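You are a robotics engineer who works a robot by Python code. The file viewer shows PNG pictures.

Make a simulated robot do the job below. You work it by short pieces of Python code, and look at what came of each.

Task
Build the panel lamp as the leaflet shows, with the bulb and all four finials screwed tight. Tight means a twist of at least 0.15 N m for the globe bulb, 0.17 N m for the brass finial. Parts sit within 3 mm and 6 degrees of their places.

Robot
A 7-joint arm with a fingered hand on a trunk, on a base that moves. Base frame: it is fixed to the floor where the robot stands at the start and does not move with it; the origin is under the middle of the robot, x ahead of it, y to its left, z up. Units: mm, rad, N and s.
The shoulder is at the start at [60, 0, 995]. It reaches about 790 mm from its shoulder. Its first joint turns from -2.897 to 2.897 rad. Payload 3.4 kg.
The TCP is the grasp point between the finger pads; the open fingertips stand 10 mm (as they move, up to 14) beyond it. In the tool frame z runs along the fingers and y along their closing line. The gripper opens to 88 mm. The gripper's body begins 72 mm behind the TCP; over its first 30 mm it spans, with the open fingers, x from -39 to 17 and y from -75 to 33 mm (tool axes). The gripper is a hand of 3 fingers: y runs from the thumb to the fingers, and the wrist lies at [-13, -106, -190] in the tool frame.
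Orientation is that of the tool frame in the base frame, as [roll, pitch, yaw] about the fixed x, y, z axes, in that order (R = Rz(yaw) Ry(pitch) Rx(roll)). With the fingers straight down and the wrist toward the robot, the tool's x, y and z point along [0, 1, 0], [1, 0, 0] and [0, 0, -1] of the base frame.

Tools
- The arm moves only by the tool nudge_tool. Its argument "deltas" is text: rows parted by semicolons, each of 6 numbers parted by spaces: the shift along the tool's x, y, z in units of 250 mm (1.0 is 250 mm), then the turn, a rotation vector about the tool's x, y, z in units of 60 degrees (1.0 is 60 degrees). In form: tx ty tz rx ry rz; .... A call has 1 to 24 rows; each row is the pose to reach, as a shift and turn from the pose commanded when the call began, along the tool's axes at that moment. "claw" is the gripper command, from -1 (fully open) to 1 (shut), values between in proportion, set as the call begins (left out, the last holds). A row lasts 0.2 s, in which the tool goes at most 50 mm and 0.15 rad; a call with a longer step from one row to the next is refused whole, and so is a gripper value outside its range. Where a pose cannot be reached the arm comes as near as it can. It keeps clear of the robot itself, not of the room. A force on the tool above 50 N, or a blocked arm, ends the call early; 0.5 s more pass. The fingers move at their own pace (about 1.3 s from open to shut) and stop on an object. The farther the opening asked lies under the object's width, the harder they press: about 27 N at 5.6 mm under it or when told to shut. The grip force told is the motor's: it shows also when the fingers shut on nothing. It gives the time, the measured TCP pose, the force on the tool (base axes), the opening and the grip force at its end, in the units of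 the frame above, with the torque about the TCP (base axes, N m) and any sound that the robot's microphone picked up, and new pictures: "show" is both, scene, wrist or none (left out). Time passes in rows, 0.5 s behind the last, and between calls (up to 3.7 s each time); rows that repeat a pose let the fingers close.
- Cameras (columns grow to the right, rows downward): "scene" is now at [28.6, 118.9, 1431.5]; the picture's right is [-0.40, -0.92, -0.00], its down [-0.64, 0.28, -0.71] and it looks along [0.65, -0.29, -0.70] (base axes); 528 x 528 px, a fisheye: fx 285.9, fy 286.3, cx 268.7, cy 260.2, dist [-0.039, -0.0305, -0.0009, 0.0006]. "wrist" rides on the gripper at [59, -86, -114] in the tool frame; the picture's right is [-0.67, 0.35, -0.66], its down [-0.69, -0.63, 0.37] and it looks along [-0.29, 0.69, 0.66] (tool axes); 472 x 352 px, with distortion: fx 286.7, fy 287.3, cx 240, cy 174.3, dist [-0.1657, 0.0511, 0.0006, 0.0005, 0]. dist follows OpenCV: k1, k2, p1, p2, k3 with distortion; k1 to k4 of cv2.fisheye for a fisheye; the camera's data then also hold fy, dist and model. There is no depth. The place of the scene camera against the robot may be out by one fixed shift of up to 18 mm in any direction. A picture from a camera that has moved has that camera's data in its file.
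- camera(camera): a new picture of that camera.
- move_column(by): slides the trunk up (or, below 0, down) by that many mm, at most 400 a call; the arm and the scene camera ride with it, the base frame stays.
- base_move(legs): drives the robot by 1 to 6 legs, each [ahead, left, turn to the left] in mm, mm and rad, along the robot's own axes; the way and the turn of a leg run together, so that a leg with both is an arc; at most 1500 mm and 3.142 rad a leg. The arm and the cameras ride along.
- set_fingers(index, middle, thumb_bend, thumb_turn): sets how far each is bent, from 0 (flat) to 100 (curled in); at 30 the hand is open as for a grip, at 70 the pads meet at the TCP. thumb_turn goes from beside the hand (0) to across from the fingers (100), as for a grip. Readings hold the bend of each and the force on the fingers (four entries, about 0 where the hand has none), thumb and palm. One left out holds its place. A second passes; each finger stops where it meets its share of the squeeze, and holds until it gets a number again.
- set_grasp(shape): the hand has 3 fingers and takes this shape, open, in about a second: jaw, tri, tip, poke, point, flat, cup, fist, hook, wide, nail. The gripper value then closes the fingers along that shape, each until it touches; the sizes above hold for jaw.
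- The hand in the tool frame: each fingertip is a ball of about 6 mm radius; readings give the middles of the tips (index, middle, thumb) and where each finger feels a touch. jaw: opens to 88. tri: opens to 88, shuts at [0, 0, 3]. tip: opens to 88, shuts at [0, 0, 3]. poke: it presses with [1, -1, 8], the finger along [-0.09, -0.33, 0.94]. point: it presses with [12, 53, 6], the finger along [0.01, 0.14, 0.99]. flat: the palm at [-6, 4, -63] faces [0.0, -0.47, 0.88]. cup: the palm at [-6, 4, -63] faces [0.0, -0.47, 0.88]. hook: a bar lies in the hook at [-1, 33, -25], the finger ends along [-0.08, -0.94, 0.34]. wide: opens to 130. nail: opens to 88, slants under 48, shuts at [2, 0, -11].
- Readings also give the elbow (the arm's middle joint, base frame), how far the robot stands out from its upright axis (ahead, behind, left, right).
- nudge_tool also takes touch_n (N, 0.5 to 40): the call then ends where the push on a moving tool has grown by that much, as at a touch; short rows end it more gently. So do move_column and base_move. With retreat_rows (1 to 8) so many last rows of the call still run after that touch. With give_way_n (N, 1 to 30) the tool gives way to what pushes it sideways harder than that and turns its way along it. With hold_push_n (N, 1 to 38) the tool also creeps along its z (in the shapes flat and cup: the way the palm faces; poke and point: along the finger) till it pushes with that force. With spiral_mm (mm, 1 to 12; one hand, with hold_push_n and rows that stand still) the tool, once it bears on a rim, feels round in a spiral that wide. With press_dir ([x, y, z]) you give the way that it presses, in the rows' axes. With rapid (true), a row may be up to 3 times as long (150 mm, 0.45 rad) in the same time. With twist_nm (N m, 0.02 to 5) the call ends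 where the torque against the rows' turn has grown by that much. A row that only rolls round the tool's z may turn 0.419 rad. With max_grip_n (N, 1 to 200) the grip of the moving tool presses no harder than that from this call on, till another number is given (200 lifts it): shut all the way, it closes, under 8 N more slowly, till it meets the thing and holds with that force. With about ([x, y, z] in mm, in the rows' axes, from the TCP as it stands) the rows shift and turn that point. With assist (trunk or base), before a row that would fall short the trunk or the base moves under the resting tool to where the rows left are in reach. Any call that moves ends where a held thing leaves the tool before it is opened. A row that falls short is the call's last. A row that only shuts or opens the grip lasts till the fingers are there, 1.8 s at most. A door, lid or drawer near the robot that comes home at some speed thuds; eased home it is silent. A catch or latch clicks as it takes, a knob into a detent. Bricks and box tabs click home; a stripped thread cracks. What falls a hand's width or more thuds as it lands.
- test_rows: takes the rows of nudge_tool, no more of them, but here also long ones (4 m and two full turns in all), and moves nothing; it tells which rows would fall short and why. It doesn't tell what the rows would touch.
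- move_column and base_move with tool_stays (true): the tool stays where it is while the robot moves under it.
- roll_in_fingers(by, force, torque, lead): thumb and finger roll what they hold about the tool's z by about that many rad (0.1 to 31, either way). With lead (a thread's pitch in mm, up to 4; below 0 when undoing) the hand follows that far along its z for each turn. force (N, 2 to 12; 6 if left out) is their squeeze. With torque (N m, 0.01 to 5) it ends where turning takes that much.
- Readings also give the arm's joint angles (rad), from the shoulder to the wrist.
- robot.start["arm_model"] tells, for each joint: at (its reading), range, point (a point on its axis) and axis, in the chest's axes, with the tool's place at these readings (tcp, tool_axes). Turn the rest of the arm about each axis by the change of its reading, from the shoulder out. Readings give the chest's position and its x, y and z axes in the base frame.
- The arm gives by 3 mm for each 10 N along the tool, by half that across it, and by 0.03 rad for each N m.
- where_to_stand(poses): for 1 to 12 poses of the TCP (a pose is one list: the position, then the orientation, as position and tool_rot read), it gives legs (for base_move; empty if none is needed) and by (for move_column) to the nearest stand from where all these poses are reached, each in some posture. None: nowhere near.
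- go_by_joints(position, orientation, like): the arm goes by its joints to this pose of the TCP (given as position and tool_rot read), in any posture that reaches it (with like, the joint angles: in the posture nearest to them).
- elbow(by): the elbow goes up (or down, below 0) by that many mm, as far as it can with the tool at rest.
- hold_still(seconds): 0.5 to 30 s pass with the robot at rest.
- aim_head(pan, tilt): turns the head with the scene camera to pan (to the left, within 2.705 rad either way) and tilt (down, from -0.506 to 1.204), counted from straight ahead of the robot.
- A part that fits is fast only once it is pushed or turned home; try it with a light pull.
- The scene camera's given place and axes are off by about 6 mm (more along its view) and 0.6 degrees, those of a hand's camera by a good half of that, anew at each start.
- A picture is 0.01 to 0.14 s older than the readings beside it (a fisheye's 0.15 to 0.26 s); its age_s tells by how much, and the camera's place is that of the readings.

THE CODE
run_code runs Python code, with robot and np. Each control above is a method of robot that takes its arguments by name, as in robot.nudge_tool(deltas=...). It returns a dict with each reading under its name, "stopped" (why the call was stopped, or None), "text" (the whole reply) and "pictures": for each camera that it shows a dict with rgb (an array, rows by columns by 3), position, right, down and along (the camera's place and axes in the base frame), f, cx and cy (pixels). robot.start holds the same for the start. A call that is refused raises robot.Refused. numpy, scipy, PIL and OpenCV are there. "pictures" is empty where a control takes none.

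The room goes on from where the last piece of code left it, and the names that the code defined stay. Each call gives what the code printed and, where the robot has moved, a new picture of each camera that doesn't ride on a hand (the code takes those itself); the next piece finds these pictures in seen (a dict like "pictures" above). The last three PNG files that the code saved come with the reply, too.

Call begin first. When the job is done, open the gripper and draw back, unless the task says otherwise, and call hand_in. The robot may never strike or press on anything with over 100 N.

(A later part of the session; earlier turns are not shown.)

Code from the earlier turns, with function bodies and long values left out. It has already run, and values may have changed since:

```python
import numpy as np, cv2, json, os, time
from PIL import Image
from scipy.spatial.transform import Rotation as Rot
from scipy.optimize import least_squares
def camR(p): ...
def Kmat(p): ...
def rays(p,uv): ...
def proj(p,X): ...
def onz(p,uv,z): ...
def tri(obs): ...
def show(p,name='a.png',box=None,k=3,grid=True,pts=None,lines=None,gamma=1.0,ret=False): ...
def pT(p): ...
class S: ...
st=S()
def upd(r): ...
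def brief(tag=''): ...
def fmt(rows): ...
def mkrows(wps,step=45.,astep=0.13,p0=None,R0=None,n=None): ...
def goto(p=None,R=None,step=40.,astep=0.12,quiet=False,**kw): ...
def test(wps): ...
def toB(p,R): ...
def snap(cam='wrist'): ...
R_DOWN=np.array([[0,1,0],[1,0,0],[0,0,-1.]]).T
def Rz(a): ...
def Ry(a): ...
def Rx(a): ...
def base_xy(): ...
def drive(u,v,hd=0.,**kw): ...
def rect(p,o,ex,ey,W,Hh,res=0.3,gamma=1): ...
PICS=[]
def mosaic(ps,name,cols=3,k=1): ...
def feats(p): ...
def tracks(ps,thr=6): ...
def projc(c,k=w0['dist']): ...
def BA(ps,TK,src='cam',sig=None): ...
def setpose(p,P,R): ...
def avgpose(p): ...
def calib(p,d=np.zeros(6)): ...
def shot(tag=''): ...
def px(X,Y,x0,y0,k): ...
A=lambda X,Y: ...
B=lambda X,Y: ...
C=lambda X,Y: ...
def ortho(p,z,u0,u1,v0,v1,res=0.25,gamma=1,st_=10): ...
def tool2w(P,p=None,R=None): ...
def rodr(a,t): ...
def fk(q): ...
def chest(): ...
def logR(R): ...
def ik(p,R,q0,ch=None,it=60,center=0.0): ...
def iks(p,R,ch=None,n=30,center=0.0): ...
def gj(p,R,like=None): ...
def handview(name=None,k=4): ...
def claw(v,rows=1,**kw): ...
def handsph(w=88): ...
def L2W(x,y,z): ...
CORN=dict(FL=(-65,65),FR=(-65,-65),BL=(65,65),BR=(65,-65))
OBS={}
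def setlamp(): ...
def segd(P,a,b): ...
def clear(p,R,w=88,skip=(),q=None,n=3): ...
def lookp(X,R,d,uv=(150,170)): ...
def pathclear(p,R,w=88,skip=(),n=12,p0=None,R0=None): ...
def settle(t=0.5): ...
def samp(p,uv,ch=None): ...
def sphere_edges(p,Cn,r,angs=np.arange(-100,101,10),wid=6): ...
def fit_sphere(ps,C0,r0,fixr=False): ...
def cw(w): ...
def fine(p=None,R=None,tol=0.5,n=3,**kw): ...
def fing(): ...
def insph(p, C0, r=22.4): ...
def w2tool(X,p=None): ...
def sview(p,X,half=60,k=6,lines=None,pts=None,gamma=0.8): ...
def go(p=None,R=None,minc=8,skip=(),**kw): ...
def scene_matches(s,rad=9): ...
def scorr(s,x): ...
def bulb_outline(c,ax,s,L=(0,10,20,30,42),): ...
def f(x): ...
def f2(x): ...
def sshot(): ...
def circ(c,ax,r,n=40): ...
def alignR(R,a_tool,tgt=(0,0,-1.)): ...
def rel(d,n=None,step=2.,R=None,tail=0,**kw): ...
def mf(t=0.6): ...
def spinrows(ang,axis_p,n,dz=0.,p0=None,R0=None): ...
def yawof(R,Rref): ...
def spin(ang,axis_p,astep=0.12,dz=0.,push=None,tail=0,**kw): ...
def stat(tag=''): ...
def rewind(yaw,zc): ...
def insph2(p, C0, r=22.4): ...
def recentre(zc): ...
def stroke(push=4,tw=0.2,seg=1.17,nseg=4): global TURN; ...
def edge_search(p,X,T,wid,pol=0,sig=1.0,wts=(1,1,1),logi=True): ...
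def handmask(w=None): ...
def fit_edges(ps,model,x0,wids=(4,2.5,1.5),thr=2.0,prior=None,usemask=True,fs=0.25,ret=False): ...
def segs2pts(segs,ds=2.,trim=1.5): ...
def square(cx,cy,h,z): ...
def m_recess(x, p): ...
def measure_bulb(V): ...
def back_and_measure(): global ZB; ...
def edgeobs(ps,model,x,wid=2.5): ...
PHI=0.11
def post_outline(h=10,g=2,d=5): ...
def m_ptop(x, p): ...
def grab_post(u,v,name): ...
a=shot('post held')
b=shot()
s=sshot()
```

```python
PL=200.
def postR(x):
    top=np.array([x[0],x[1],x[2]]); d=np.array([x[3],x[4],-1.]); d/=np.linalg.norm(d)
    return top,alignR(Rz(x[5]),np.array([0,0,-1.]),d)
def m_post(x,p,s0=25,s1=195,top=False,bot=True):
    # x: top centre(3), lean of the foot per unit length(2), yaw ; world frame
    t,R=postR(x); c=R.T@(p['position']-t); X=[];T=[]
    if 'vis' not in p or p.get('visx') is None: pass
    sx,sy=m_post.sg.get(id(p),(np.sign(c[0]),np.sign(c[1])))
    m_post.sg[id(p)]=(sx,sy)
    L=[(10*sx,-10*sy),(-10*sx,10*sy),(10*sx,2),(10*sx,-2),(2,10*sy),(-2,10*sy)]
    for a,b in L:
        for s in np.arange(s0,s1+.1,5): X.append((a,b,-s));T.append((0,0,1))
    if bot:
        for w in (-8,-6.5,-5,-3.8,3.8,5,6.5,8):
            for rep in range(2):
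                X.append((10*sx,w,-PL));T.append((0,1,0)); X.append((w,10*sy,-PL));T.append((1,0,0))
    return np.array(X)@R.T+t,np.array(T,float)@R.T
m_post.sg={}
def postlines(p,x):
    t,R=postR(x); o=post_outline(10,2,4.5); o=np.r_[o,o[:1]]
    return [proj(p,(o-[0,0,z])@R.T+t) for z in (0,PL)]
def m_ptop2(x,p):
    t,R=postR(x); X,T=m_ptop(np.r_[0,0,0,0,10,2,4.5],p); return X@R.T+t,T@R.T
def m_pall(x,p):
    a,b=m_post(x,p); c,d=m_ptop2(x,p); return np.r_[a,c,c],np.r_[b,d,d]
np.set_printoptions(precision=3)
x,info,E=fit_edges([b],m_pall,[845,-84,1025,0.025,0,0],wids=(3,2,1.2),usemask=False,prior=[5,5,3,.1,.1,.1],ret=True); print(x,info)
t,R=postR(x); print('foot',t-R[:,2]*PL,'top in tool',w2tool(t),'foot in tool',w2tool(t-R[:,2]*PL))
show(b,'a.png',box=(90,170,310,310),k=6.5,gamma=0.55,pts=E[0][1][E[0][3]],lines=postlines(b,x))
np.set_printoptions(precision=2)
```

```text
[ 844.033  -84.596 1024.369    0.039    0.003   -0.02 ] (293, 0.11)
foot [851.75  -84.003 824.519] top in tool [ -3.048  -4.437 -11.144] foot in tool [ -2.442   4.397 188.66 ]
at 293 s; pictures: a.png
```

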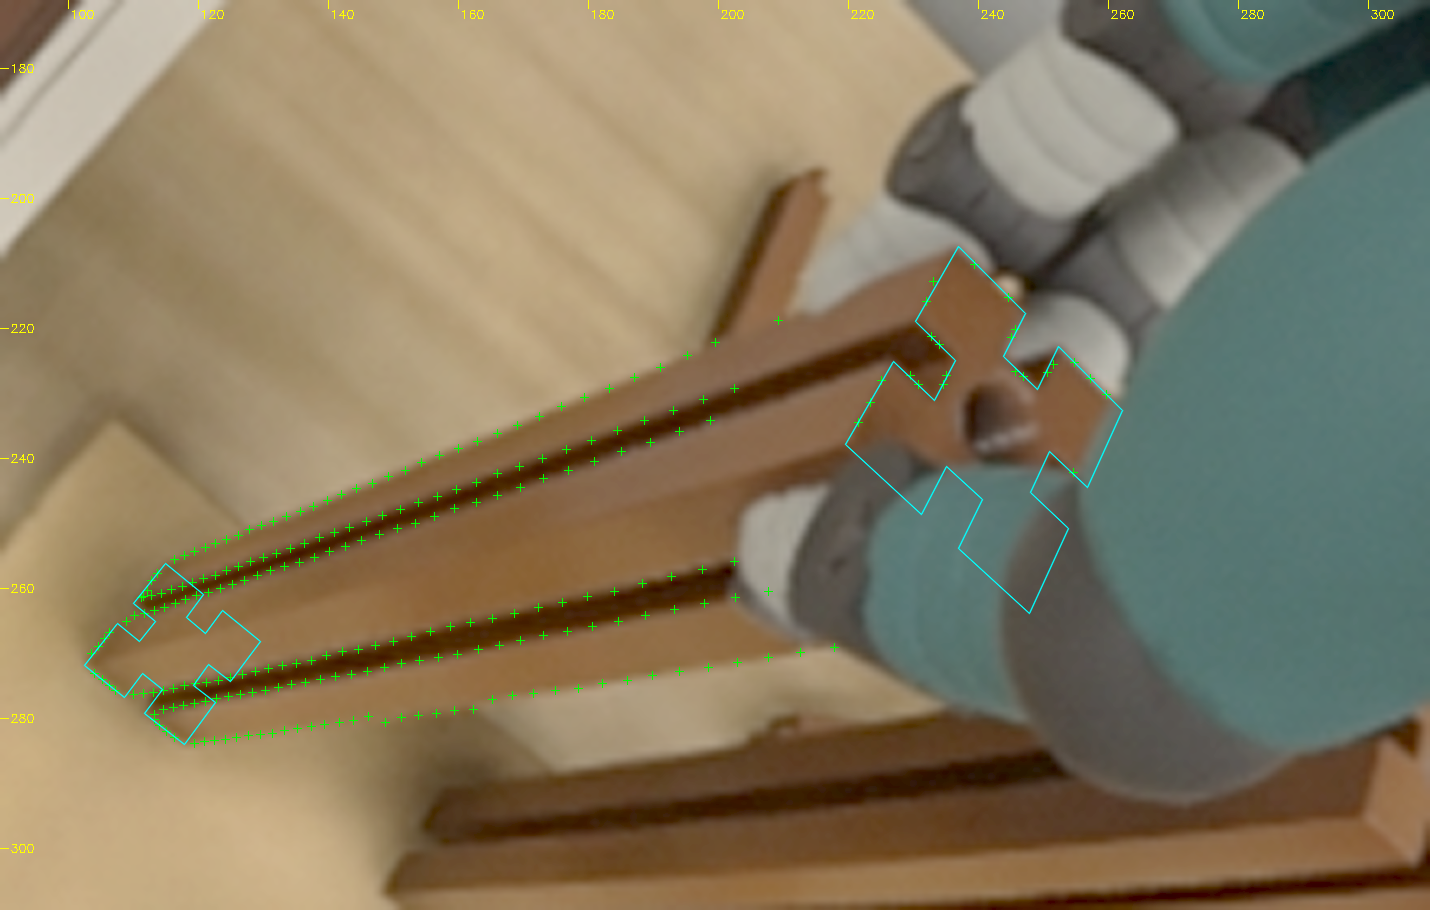

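```python
def post_in_tool(x,p):
    t,R=postR(x); return w2tool(t,p),p['tR'].T@R
def post_world(pt,Rt,p=None):
    tp,tR=(st.p,st.R) if p is None else (p['tp'],p['tR'])
    R=tR@Rt; d=-R[:,2]; Rr=alignR(np.eye(3),np.array([0,0,-1.]),d).T@R
    return np.r_[tp+tR@pt,d[0]/-d[2],d[1]/-d[2],np.arctan2(Rr[1,0],Rr[0,0])]
def tool_for(pt,Rt,top,yaw):
    R=Rz(yaw)@Rt.T; return np.array(top,float)-R@pt,R
def meas_post(wids=(3,2,1.2),view=None):
    global PT,PR
    p=shot('post held'); m_post.sg={}
    x,info,E=fit_edges([p],m_pall,post_world(PT,PR,p),wids=wids,usemask=False,prior=[5,5,2,.1,.1,.1],ret=True)
    PT,PR=post_in_tool(x,p); t,R=postR(x)
    print('top',t,'foot',t-R[:,2]*PL,'lean %.3f %.3f yaw %.3f'%tuple(x[3:]),'| tool top',PT,'foot',PT-PR[:,2]*PL,info)
    if view: show(p,view,box=(60,150,310,330),k=5,gamma=0.55,pts=E[0][1][E[0][3]],lines=postlines(p,x))
    return p,x
PT,PR=post_in_tool(x,b)
p_,R_=tool_for(PT,PR,[849.8,-83.8,1024.5],0)
rel(p_-st.p,n=4,R=R_,tail=2); brief(); print(mf()); meas_post()
r=rel([0,0,24],step=2,touch_n=8); brief(); fing(); meas_post(view='a.png')
```

```text
p [ 853.5  -82.8 1013.3] z [-0.04 -0.   -1.  ] y [ 1.    0.02 -0.04] F [0.1 0.6 0.8] M [-0.02 -0.03  0.04] w 8.0 gf 21.6 stop None
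[ 0.28  0.32 -0.03]
top [ 848.52  -84.93 1024.32] foot [850.74 -85.17 824.33] lean 0.011 -0.001 yaw 0.035 | tool top [ -2.17  -5.44 -11.09] foot [ -1.65   5.29 188.62] (293, 0.13)
 p [ 852.4  -82.2 1037.4] z [-0.04 -0.01 -1.  ] y [ 1.    0.02 -0.04] F [ 0.2  0.2 -0.4] M [-0.01 -0.    0.01] w 7.7 gf 22.2 stop None
w 7.7 gf 22.2 tips [[3.6, 8.4, 3.3], [-9.0, 6.5, 2.4], [-0.5, -14.2, 1.8]] ff [12.2, 8.3, 0.0, 0.0, 29.0, 0.1] bend [69.0, 70.0, 62.0, 100.0]
top [ 848.02  -84.57 1048.27] foot [849.37 -85.06 848.28] lean 0.007 -0.002 yaw -0.062 | tool top [ -2.34  -4.84 -10.67] foot [ -2.06   5.02 189.09] (288, 0.12)
at 298 s; pictures: scene, a.png
```

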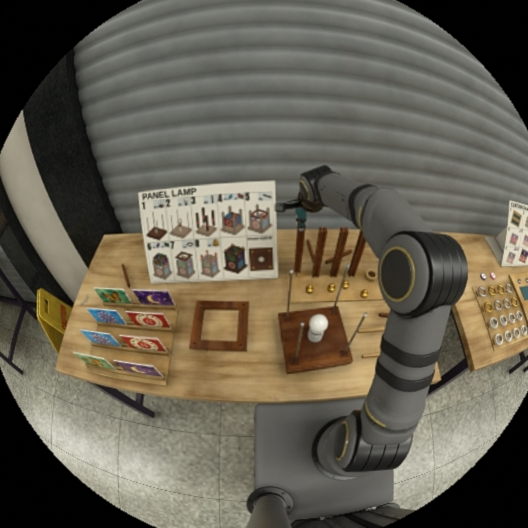

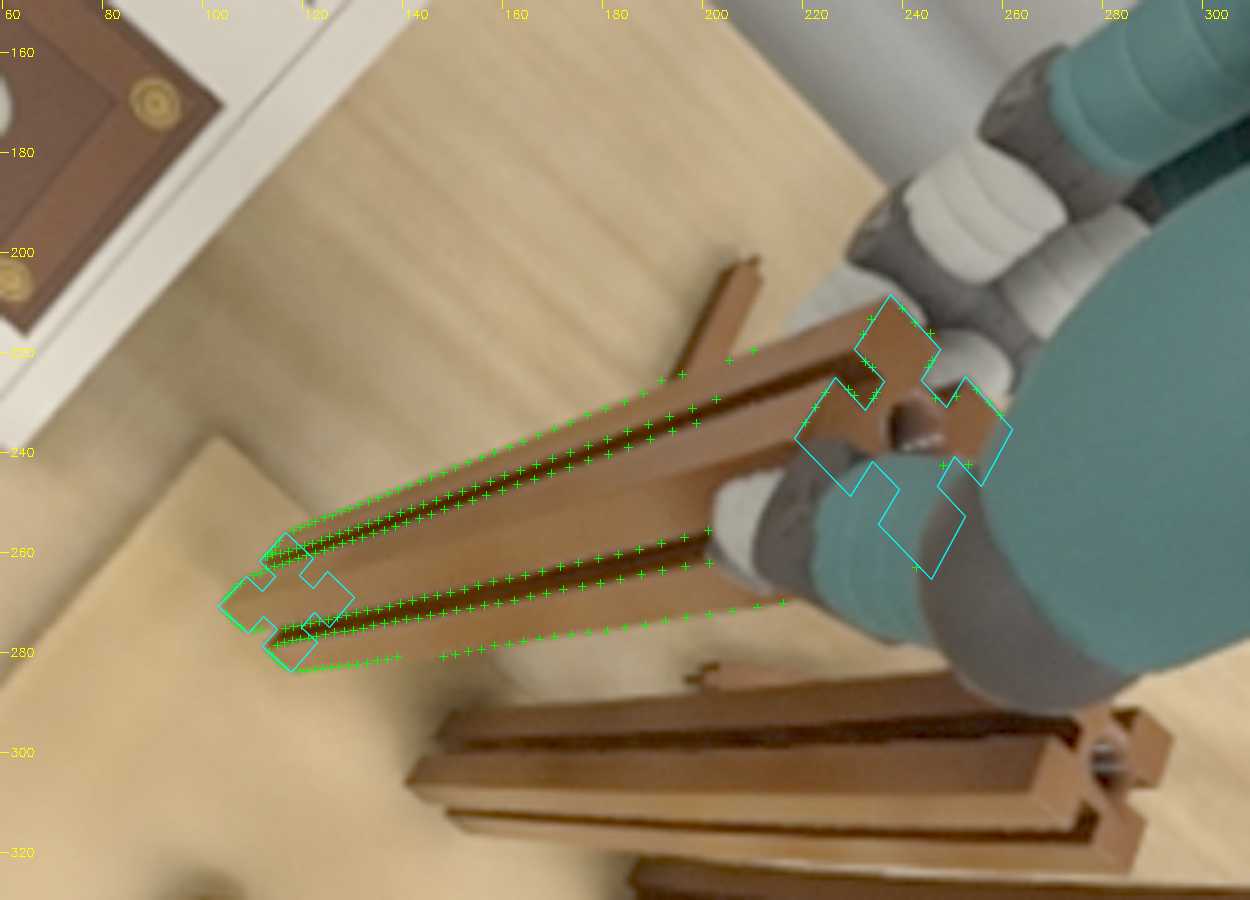

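```python
r=rel([0.7,0.5,48],step=4,touch_n=8); brief(); p1,_=meas_post()
r=rel([0,0,60],step=5,touch_n=8); brief(); fing(); p2,_=meas_post()
for i in range(3): settle(1.0); meas_post()
mosaic([p1,p2],'a.png',cols=2,k=1.8)
```

```text
p [ 854.2  -80.2 1084.7] z [-0.04 -0.01 -1.  ] y [ 1.    0.02 -0.04] F [-0.6  0.4 -0.4] M [-0.01  0.02  0.02] w 7.2 gf 21.4 stop None
top [ 851.62  -82.98 1094.2 ] foot [851.91 -84.84 894.21] lean 0.001 -0.009 yaw 0.011 | tool top [-2.75 -3.08 -9.37] foot [ -3.82   5.68 190.44] (133, 0.23)
 p [ 853.9  -81.  1145.7] z [-0.04 -0.01 -1.  ] y [ 1.    0.02 -0.04] F [-0.4 -0.2  0. ] M [ 0.01 -0.03  0.  ] w 0.1 gf 19.6 stop None
w 0.1 gf 19.6 tips [[4.5, 7.7, 5.5], [-7.9, -1.8, 0.9], [3.6, -8.4, 2.1]] ff [19.4, 13.2, 0.0, 0.0, 23.1, 0.0] bend [65.0, 73.0, 67.0, 99.0]
top [ 855.01  -86.06 1150.23] foot [851.12 -84.84 950.27] lean -0.019 0.006 yaw -0.080 | tool top [-5.1   0.79 -4.55] foot [ -3.     5.44 195.39] (144, 0.36)
top [ 857.94  -87.74 1146.4 ] foot [850.04 -86.97 946.55] lean -0.040 0.004 yaw -0.064 | tool top [-6.69  3.91 -0.94] foot [ -4.97   4.54 199.05] (129, 0.31)
top [ 856.58  -86.41 1148.66] foot [848.54 -87.13 948.83] lean -0.040 -0.004 yaw -0.072 | tool top [-5.34  2.48 -3.15] foot [ -5.11   2.94 196.85] (127, 0.35)
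top [ 857.3   -87.24 1146.94] foot [848.81 -87.5  947.12] lean -0.043 -0.001 yaw -0.048 | tool top [-6.09  3.22 -1.45] foot [ -5.39   3.24 198.55] (132, 0.37)
at 307 s; pictures: scene, a.png
```

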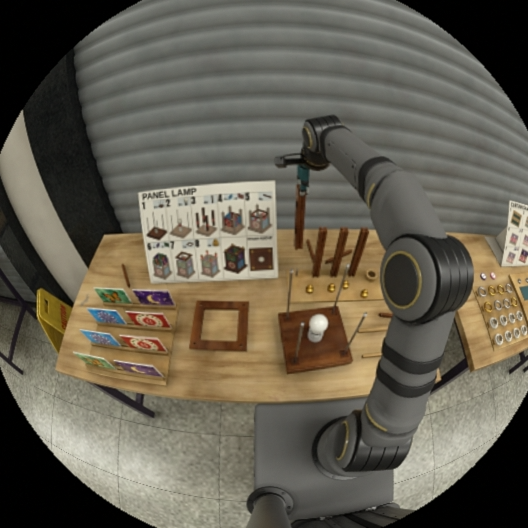

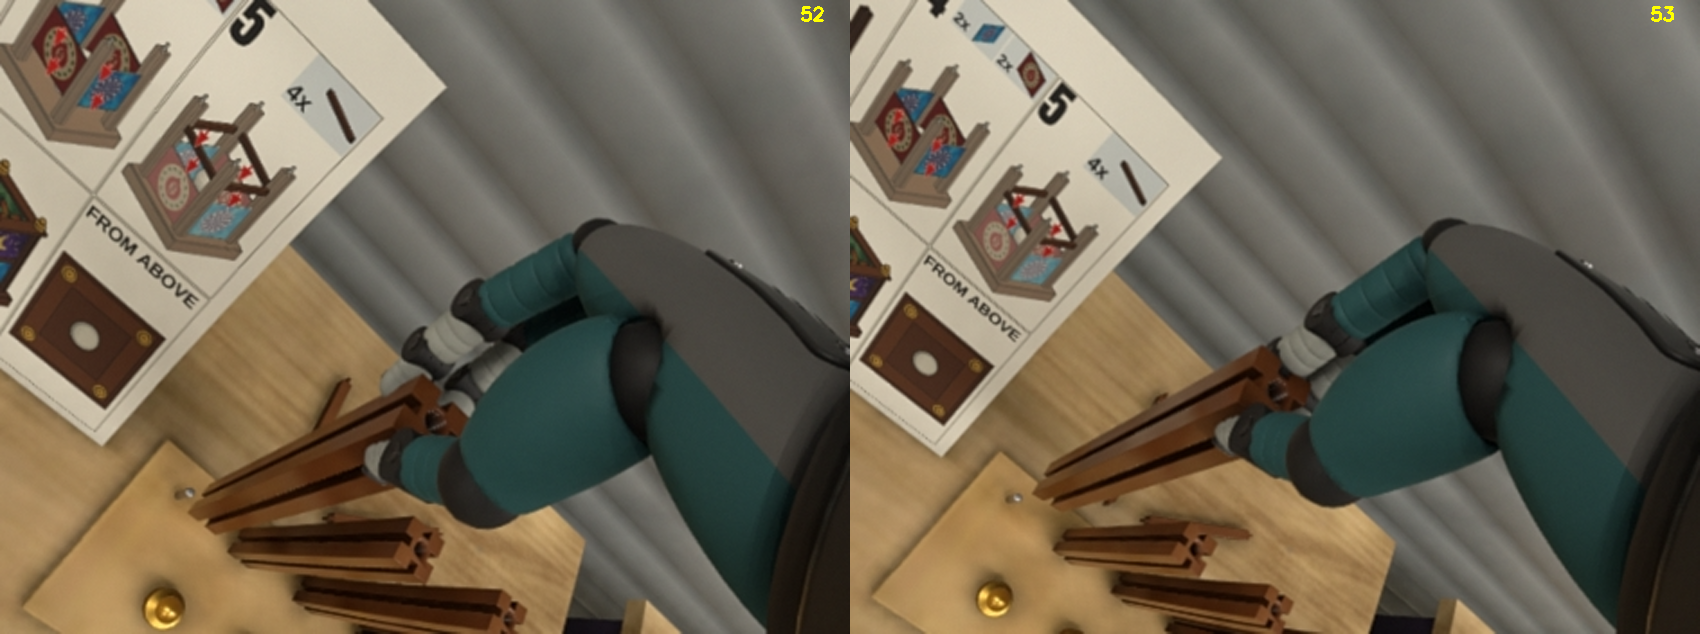

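```python
print(st.r['text'])
b=shot()
show(b,'a.png',box=(70,160,310,310),k=6,gamma=0.55,pts=proj(b,tool2w(st.r['fingertips'])))
s=sshot(); show(s,'b.png',box=(260,130,380,300),k=6,gamma=0.7)
```

```text
clock: 307.3
position: [757.3, -402.8, 1145.6]
tool_rot: [-3.099, 0.004, 1.196]
force: [0.1, -0.1, -0.2]
mean force: [0.34, -0.05, -0.54]
moment: [0.04, 0.01, 0.01]
grip_width: 0.1
gripper_force: 22.0
shape: jaw
bend: [65.0, 73.0, 67.0, 99.0]
finger forces: [21.7, 10.9, 0.0, 0.0, 26.9, 0.1]
fingertips: [[5.9, 7.8, 4.6], [-7.9, -3.0, 0.7], [4.9, -8.1, 2.8]]
touch: [[4.8, 8.7, 7.2], [-3.4, -2.9, 2.2], [4.5, -8.8, 4.5]]
joint angles: [0.188, 0.468, 0.468, 1.206, -0.365, 0.929, 0.279]
elbow: [354.0, -327.0, 1324.4]
trunk travel left (down, up): [-579.0, 11.0]
robot x, y, heading: [170.3, -237.0, -0.394]
stands out: [645.0, 275.0, 277.0, 281.0]
chest position: [169.8, -235.6, 1105.1]
chest axes: [[0.9224, -0.3863, 0.0], [0.3863, 0.9224, -0.0006], [0.0002, 0.0006, 1.0]]
head pan, tilt: [-0.002, 0.85]
at 307 s; pictures: a.png, b.png
```

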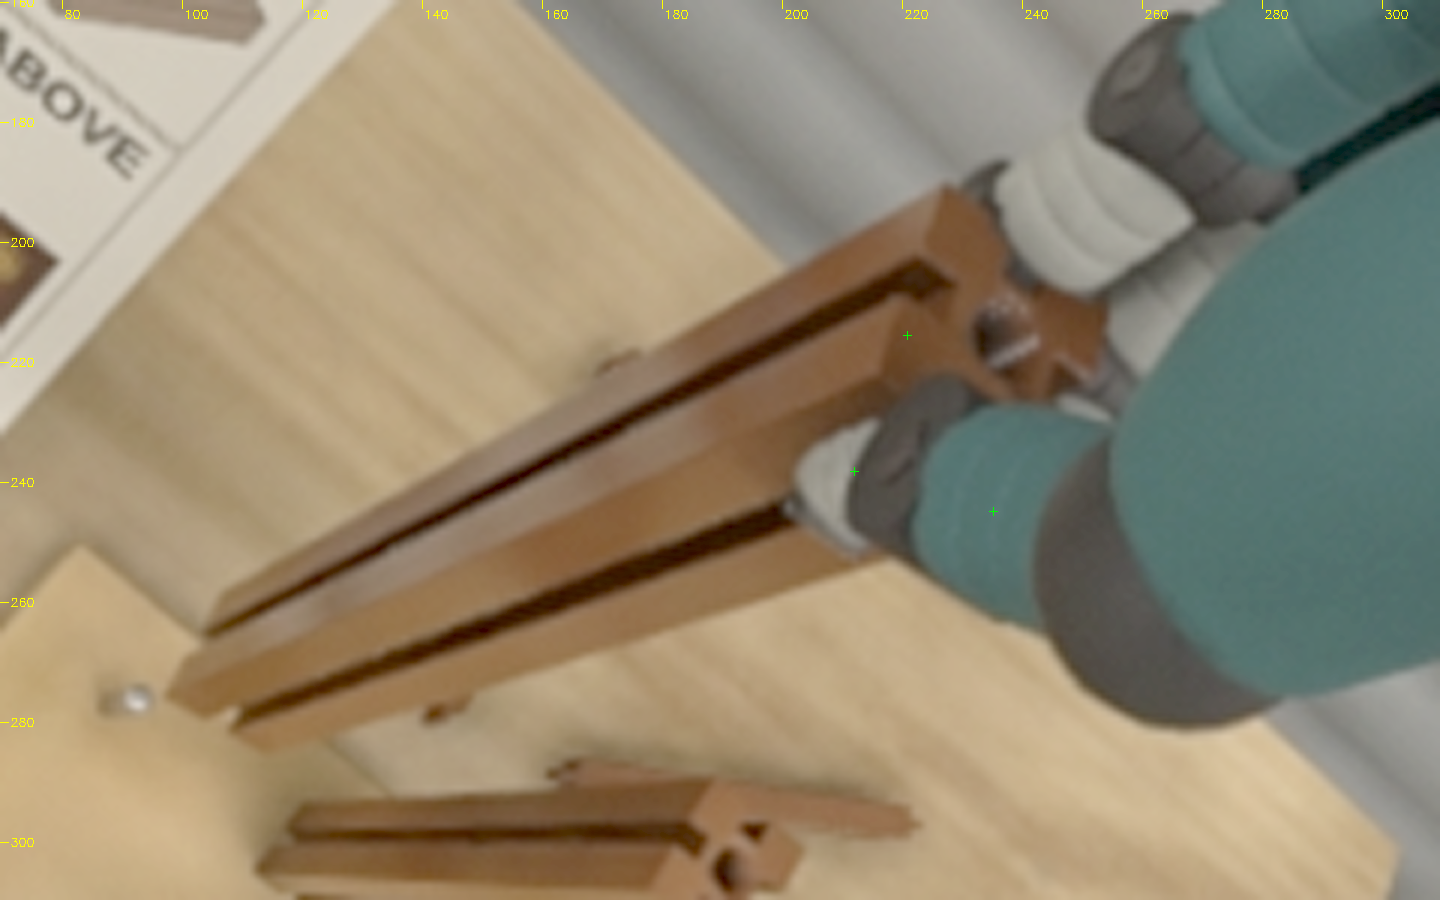

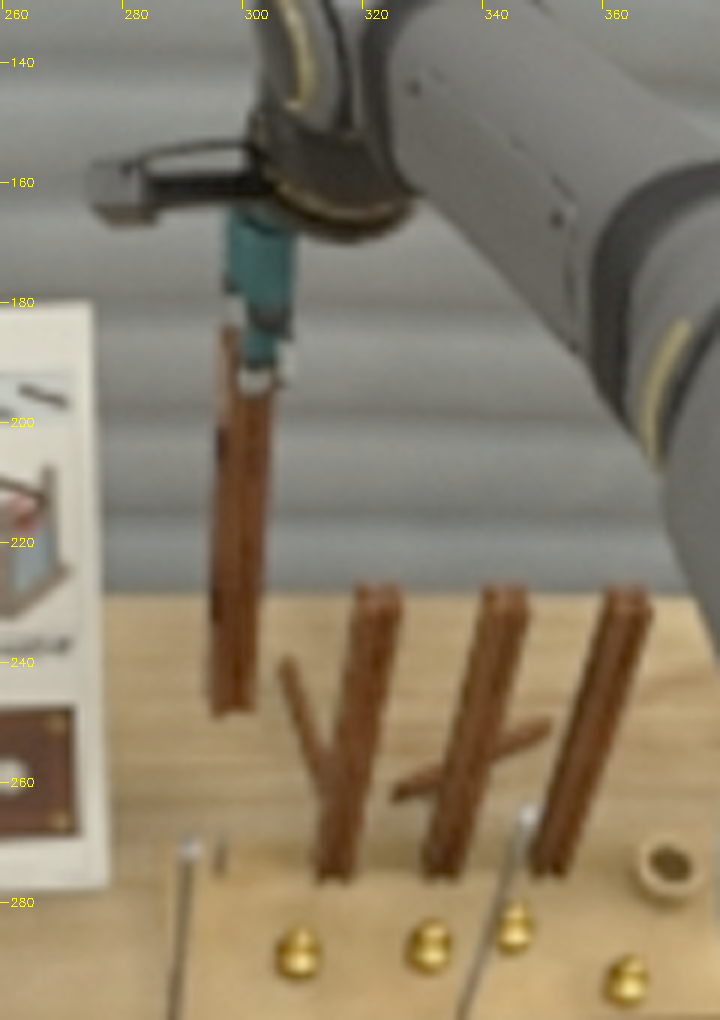

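```python
def pnp_post(p,cs,x0):
    def f(x):
        t,R=postR(x); return np.concatenate([proj(p,t+R@np.array(X,float))[0]-uv for X,uv in cs])
    s=least_squares(f,x0); return s.x,np.abs(s.fun).max()
cs=[((10,10,0),(947,185)),((10,-10,0),(1107,312)),((-10,10,0),(880,375)),((10,10,-200),(222,597)),((-10,10,-200),(165,697)),((-10,-10,-200),(268,752))]
x,e=pnp_post(b,[(X,np.array(px(*uv,70,160,6))) for X,uv in cs],[850,-82,1156,0,0,0.2]); print(x,e)
PT,PR=post_in_tool(x,b)
for i in range(2): meas_post(wids=(2,1.2)); settle(1.5)
p,x=meas_post(wids=(2,1.2),view='a.png'); fing()
```

```text
[ 858.52  -77.51 1153.74   -0.06   -0.02    0.16] 0.6424121316176183
top [ 856.46  -76.19 1156.35] foot [845.31 -80.08 956.7 ] lean -0.056 -0.019 yaw 0.157 | tool top [  4.94   2.19 -10.87] foot [  2.07  -0.52 189.09] (308, 0.14)
top [ 856.55  -76.15 1156.3 ] foot [845.13 -80.1  956.66] lean -0.057 -0.020 yaw 0.156 | tool top [  4.88   2.32 -10.83] foot [  1.96  -0.66 189.13] (309, 0.13)
top [ 856.6   -76.19 1156.21] foot [845.12 -80.12 956.57] lean -0.057 -0.020 yaw 0.156 | tool top [  4.85   2.37 -10.74] foot [  1.93  -0.67 189.22] (307, 0.13)
w 0.1 gf 21.6 tips [[5.9, 7.8, 4.6], [-7.9, -3.0, 0.7], [4.9, -8.1, 2.8]] ff [21.9, 11.2, 0.0, 0.1, 26.8, 0.0] bend [65.0, 73.0, 67.0, 99.0]
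at 310 s; pictures: scene, a.png
```

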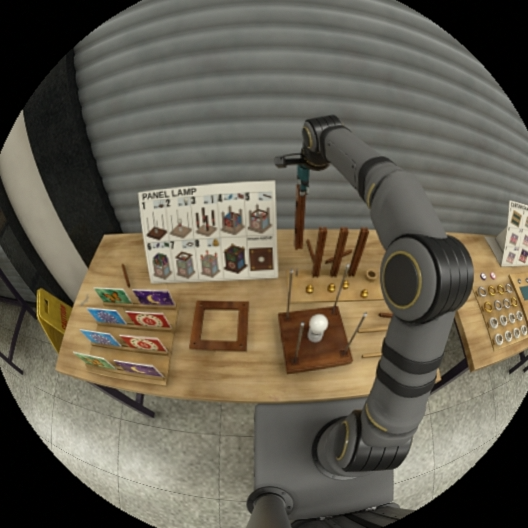

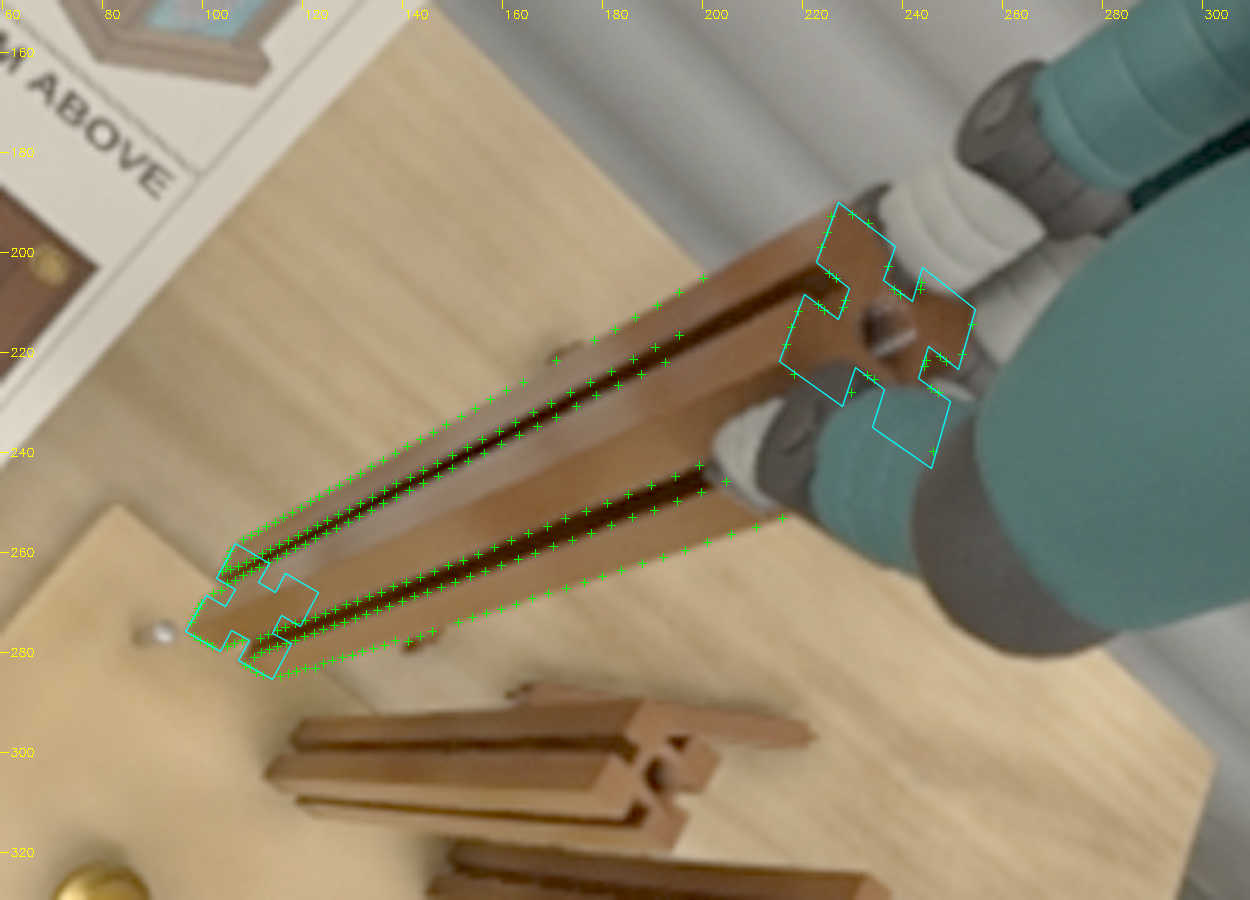

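```python
def post_to(foot,yaw,**kw):
    p_,R_=tool_for(PT,PR,np.array(foot,float)+[0,0,PL],yaw); return go(p_,R_,**kw)
post_to([800,-70,1090],PHI,step=20,quiet=True)
post_to(L2W(65,65,1110),PHI,step=20); settle(); print(st.q)
p,x=meas_post(wids=(2,1.2))
c=proj(p,L2W(65,65,1058))[0]
mosaic([show(p,k=1.6,ret=True),show(p,box=(c[0]-40,c[1]-40,c[0]+50,c[1]+30),k=8,ret=True,gamma=0.7,pts=proj(p,[L2W(65,65,1058),L2W(65,65,1000)]),lines=postlines(p,x))],'a.png',cols=2)
```

```text
goto err 1.4 0.005 p [ 678.6  -50.7 1297.9] z [ 0.01  0.01 -1.  ] y [ 1.   -0.02  0.01] F [-0.2  0.2 -1.2] M [-0.01  0.02  0.01] w 0.1 gf 21.7 stop None
[ 0.23 -0.2   0.45  1.47 -0.07  1.21  0.27]
top [ 680.4   -45.19 1309.81] foot [ 679.72  -46.84 1109.82] lean -0.003 -0.008 yaw 0.105 | tool top [  5.68   1.66 -11.83] foot [  2.01  -1.7  188.11] (307, 0.17)
at 315 s; pictures: scene, a.png
```

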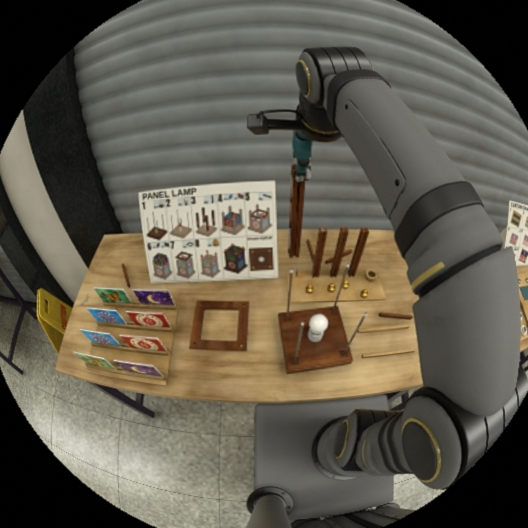

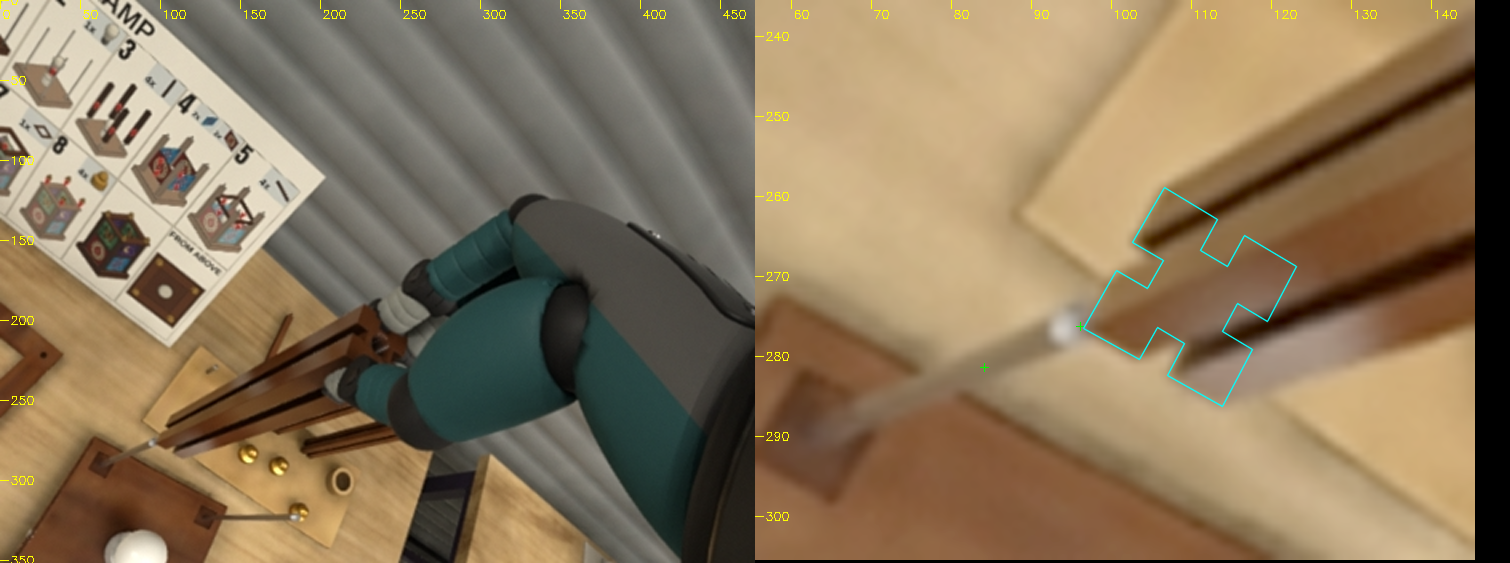

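```python
def post_servo(foot,yaw,gain=1.,wids=(2,1.2)):
    p,x=meas_post(wids=wids); t,R=postR(x); f=t-R[:,2]*PL
    # rigid correction that brings the measured post to the wanted pose
    Rw=Rz(yaw); dR=Rw@R.T; foot=np.array(foot,float)
    g=np.array([gain,gain,1.]); fn=f+(foot-f)*g
    if gain<1: dR=Rot.from_rotvec(logR(dR)*gain).as_matrix()
    pn=fn+dR@(st.p-f); Rn=dR@st.R
    rel(pn-st.p,R=Rn,step=10,tail=2); return f
def footerr(c):
    p,x=meas_post(wids=(2,1.2)); t,R=postR(x); f=t-R[:,2]*PL; print('   foot error',(f-L2W(*CORN[c],f[2]))[:2]); return p,x,f
for z,g in ((1085,1),(1072,.8),(1065,.6),(1062,.5)): post_servo(L2W(65,65,z),PHI,g)
footerr('BL')
r=rel([0,0,-16],step=1,touch_n=2); brief()
p,x,f=footerr('BL'); print(mf())
```

```text
top [ 680.3   -45.13 1309.92] foot [ 679.71  -46.84 1109.93] lean -0.003 -0.009 yaw 0.103 | tool top [  5.73   1.56 -11.95] foot [  2.01  -1.71 187.99] (307, 0.14)
top [ 681.32  -45.09 1284.72] foot [ 680.74  -45.17 1084.72] lean -0.003 -0.000 yaw 0.104 | tool top [  5.29   2.97 -11.79] foot [  1.79  -0.72 188.15] (299, 0.14)
top [ 681.78  -46.03 1273.74] foot [ 681.96  -45.3  1073.74] lean 0.001 0.004 yaw 0.109 | tool top [  5.48   2.46 -12.09] foot [  2.62  -2.28 187.83] (262, 0.15)
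top [ 681.43  -45.3  1264.16] foot [ 681.52  -45.09 1064.16] lean 0.000 0.001 yaw 0.108 | tool top [  6.03   2.72 -11.99] foot [  2.64  -2.11 187.93] (301, 0.15)
top [ 682.35  -45.07 1261.81] foot [ 680.69  -44.52 1061.82] lean -0.008 0.003 yaw 0.113 | tool top [  5.21   2.43 -10.96] foot [  2.14  -4.16 188.91] (301, 0.14)
   foot error [-0.68  1.04]
 p [ 679.6  -49.7 1244.9] z [ 0.03  0.02 -1.  ] y [ 1.   -0.01  0.03] F [ 0.2 -1.   0.7] M [-0.    0.01  0.02] w 0.1 gf 22.3 stop stopped in row 9: the force on the tool changed by as much as was asked; the commanded pose now lies on the row's line, as far along as the tool got
top [ 682.2   -45.21 1255.54] foot [ 679.25  -44.68 1055.56] lean -0.015 0.003 yaw 0.116 | tool top [  4.75   2.84 -10.49] foot [  1.64  -5.03 189.33] (313, 0.16)
   foot error [-2.12  0.88]
[0.25 0.14 0.63]
at 321 s; pictures: scene
```

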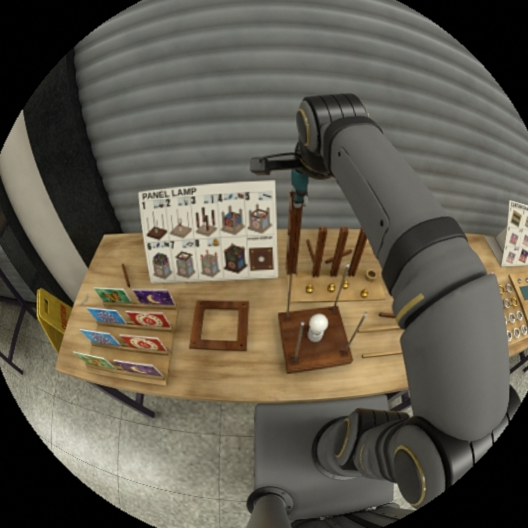

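```python
rel([0,0,6],step=2,tail=1); p,x,f=footerr('BL'); fing()
for i in range(3):
    e=L2W(65,65,1061)-f; rel(e*0.8,step=1.5,tail=1); p,x,f=footerr('BL'); print(st.R[:,2].round(4),st.p)
```

```text
top [ 681.58  -45.78 1261.6 ] foot [ 678.28  -45.17 1061.63] lean -0.017 0.003 yaw 0.119 | tool top [  4.87   3.04 -11.34] foot [  1.83  -5.19 188.47] (308, 0.16)
   foot error [-3.1   0.38]
w 0.1 gf 21.9 tips [[6.3, 8.0, 4.6], [-7.1, -3.2, 0.5], [5.6, -8.9, 1.4]] ff [23.1, 9.1, 0.0, 0.0, 26.9, 0.0] bend [65.0, 73.0, 67.0, 99.0]
top [ 684.61  -45.98 1260.24] foot [ 681.49  -45.32 1060.26] lean -0.016 0.003 yaw 0.122 | tool top [  4.61   2.6  -10.5 ] foot [  1.63  -5.45 189.32] (313, 0.14)
   foot error [0.12 0.24]
[ 0.02  0.02 -1.  ] [ 682.21  -50.37 1249.6 ]
top [ 685.01  -46.18 1260.57] foot [ 681.86  -45.28 1060.6 ] lean -0.016 0.005 yaw 0.122 | tool top [  4.52   2.74 -10.33] foot [  1.78  -5.34 189.49] (305, 0.14)
   foot error [0.49 0.28]
[ 0.02  0.02 -1.  ] [ 682.47  -50.48 1250.1 ]
top [ 683.94  -46.01 1261.01] foot [ 680.64  -44.88 1061.04] lean -0.017 0.006 yaw 0.125 | tool top [  3.94   2.98 -10.77] foot [  1.42  -5.26 189.05] (307, 0.14)
   foot error [-0.73  0.68]
[ 0.02  0.02 -1.  ] [ 681.18  -49.72 1250.1 ]
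at 324 s; pictures: scene
```

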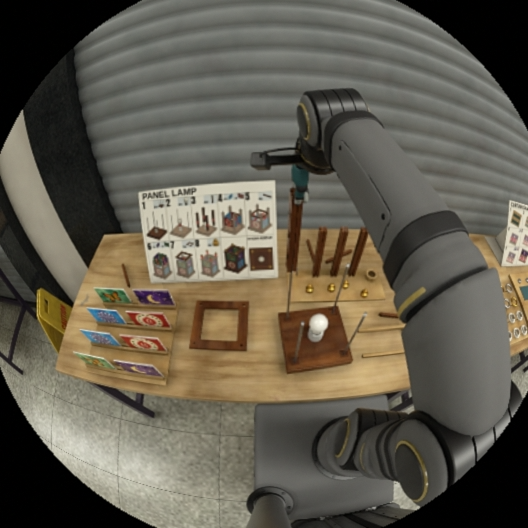

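```python
rel([0.3,-0.2,0],tail=1)
r=rel([0,0,-18],step=1,touch_n=2.5); brief()
p,x,f=footerr('BL'); print(mf())
```

```text
p [ 681.2  -52.  1232.9] z [ 0.02  0.01 -1.  ] y [ 1.   -0.01  0.02] F [ 0.5  0.1 -0.2] M [-0.06 -0.12  0.02] w 0.1 gf 21.7 stop None
top [ 682.57  -48.1  1245.14] foot [ 678.    -47.29 1045.2 ] lean -0.023 0.004 yaw 0.141 | tool top [  4.04   1.53 -12.16] foot [  2.18  -7.37 187.63] (110, 0.2)
   foot error [-3.37 -1.74]
[ 0.64 -0.09 -0.01]
at 329 s; pictures: scene
```

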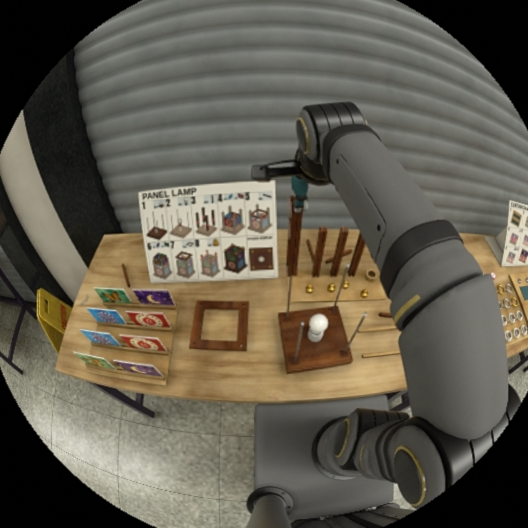

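```python
p,x=meas_post(wids=(6,4,2,1.2)); p,x=meas_post(wids=(2,1.2),view='a.png'); t,R=postR(x); print(t-R[:,2]*PL-L2W(65,65,0)); fing()
s=sshot(); Image.fromarray(sview(s,L2W(65,65,1060),35,12,lines=[proj(s,[L2W(65,65,900),L2W(65,65,1250)])])).save('b.png')
```

```text
top [ 683.75  -46.87 1243.56] foot [ 682.6   -47.03 1043.57] lean -0.006 -0.001 yaw 0.125 | tool top [  5.18   2.7  -10.64] foot [  2.4   -2.77 189.26] (304, 0.13)
top [ 683.72  -46.85 1243.59] foot [ 682.61  -47.03 1043.6 ] lean -0.006 -0.001 yaw 0.124 | tool top [  5.2    2.67 -10.67] foot [  2.4   -2.76 189.23] (302, 0.13)
[   1.24   -1.47 1043.6 ]
w 0.1 gf 22.2 tips [[6.3, 8.0, 4.6], [-7.1, -3.2, 0.5], [5.6, -8.9, 1.4]] ff [26.4, 9.4, 0.0, 0.0, 26.8, 0.0] bend [65.0, 74.0, 67.0, 99.0]
at 329 s; pictures: a.png, b.png
```

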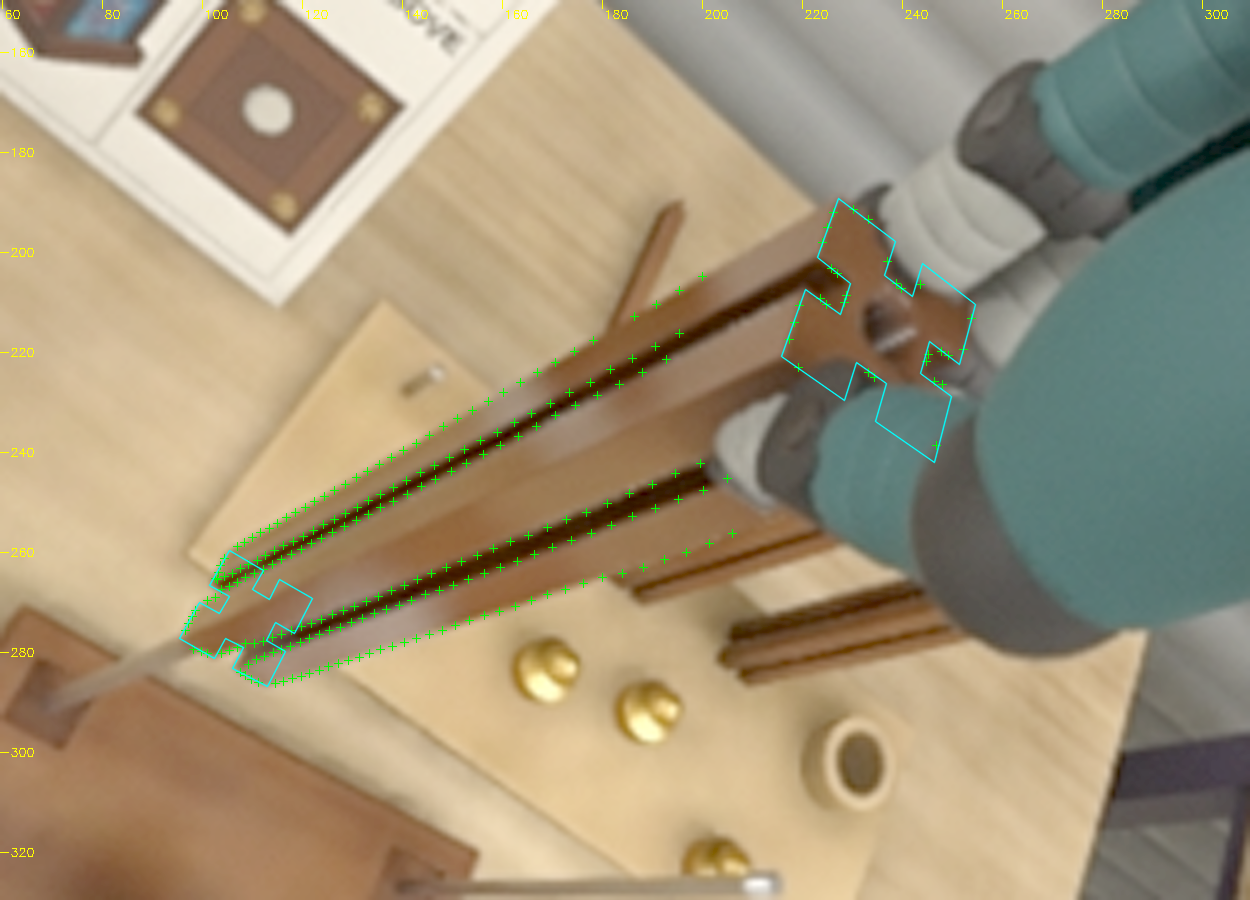

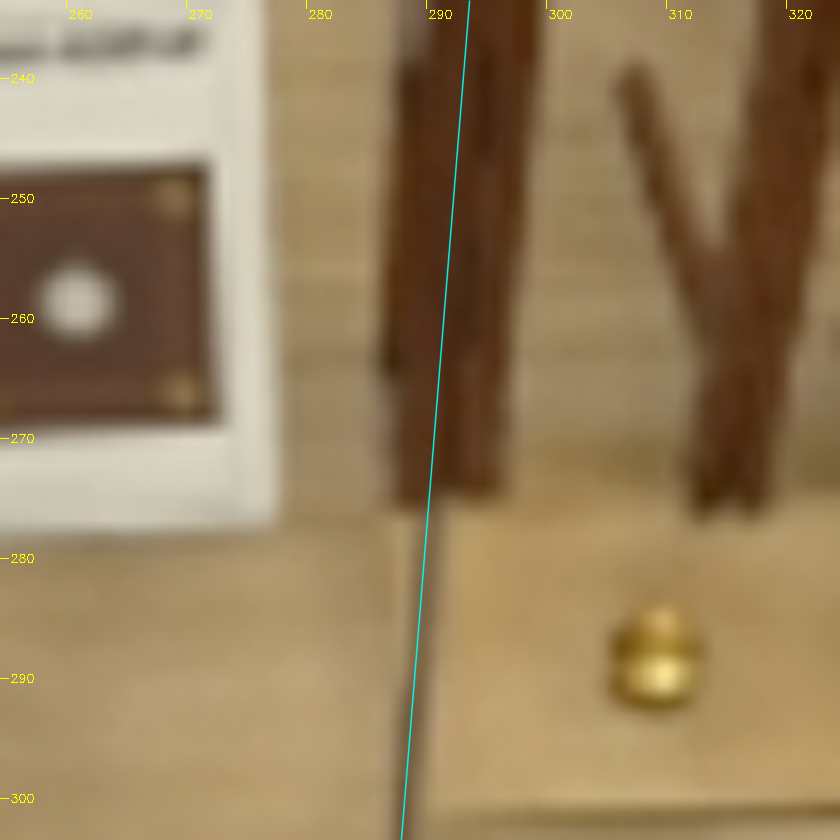

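```python
def post_down(c,zs,tn=6):
    for z in zs:
        p,x=meas_post(wids=(5,3,2,1.2)); t,R=postR(x); f=t-R[:,2]*PL
        e=(L2W(*CORN[c],0)-t)[:2]; dy=PHI-x[5]
        d=np.r_[np.clip(e*0.6,-2,2),z-f[2]]
        Rn=Rz(np.clip(dy,-0.15,0.15))@st.R; d=d+(Rz(np.clip(dy,-0.15,0.15))@(st.p-t)-(st.p-t))
        r=rel(d,R=Rn,step=4,touch_n=tn); brief()
        if r.get('stopped'): return True
    return False
post_down('BL',[1000,940,890,858])
p,x=meas_post(wids=(5,3,2,1.2)); show(p,'a.png',k=2.5,lines=postlines(p,x))
```

```text
top [ 683.74  -46.87 1243.59] foot [ 682.59  -47.01 1043.59] lean -0.006 -0.001 yaw 0.125 | tool top [  5.17   2.69 -10.67] foot [  2.42  -2.77 189.24] (306, 0.13)
 p [ 680.   -51.2 1188.7] z [ 0.02  0.02 -1.  ] y [ 1.   -0.03  0.02] F [-0.6 -0.5 -0.5] M [-0.1  -0.03  0.03] w 0.1 gf 22.1 stop None
top [ 682.99  -45.36 1200.62] foot [ 682.99  -46.97 1000.63] lean -0.000 -0.008 yaw 0.106 | tool top [  6.1    3.05 -11.74] foot [  0.69  -1.22 188.14] (308, 0.12)
 p [ 680.1  -50.2 1129.4] z [ 0.02  0.02 -1.  ] y [ 1.   -0.03  0.02] F [ 1.9 -1.7  1.7] M [-0.05 -0.08  0.  ] w 0.1 gf 22.1 stop None
top [ 682.17  -45.68 1140.56] foot [684.23 -47.3  940.58] lean 0.010 -0.008 yaw 0.100 | tool top [  4.78   2.25 -11.01] foot [ -0.99  -0.37 188.88] (298, 0.13)
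 p [ 679.1  -50.2 1079. ] z [ 0.02  0.02 -1.  ] y [ 1.   -0.02  0.02] F [ 4.2 -1.7  1.1] M [-0.01 -0.11 -0.04] w 0.1 gf 22.2 stop None
top [ 682.98  -46.52 1089.88] foot [683.7  -45.87 889.88] lean 0.004 0.003 yaw 0.106 | tool top [  4.02   4.01 -10.71] foot [  0.28   0.8  189.23] (288, 0.11)
 p [ 679.4  -52.1 1047.6] z [ 0.03  0.02 -1.  ] y [ 1.   -0.01  0.03] F [ 6.2 -4.2  4.2] M [ 0.01 -0.11 -0.03] w 0.1 gf 21.5 stop None
top [ 682.76  -46.16 1059.06] foot [682.43 -45.82 859.07] lean -0.002 0.002 yaw 0.108 | tool top [  6.16   3.53 -11.26] foot [  2.5   -1.72 188.64] (300, 0.13)
at 341 s; pictures: scene, a.png
```

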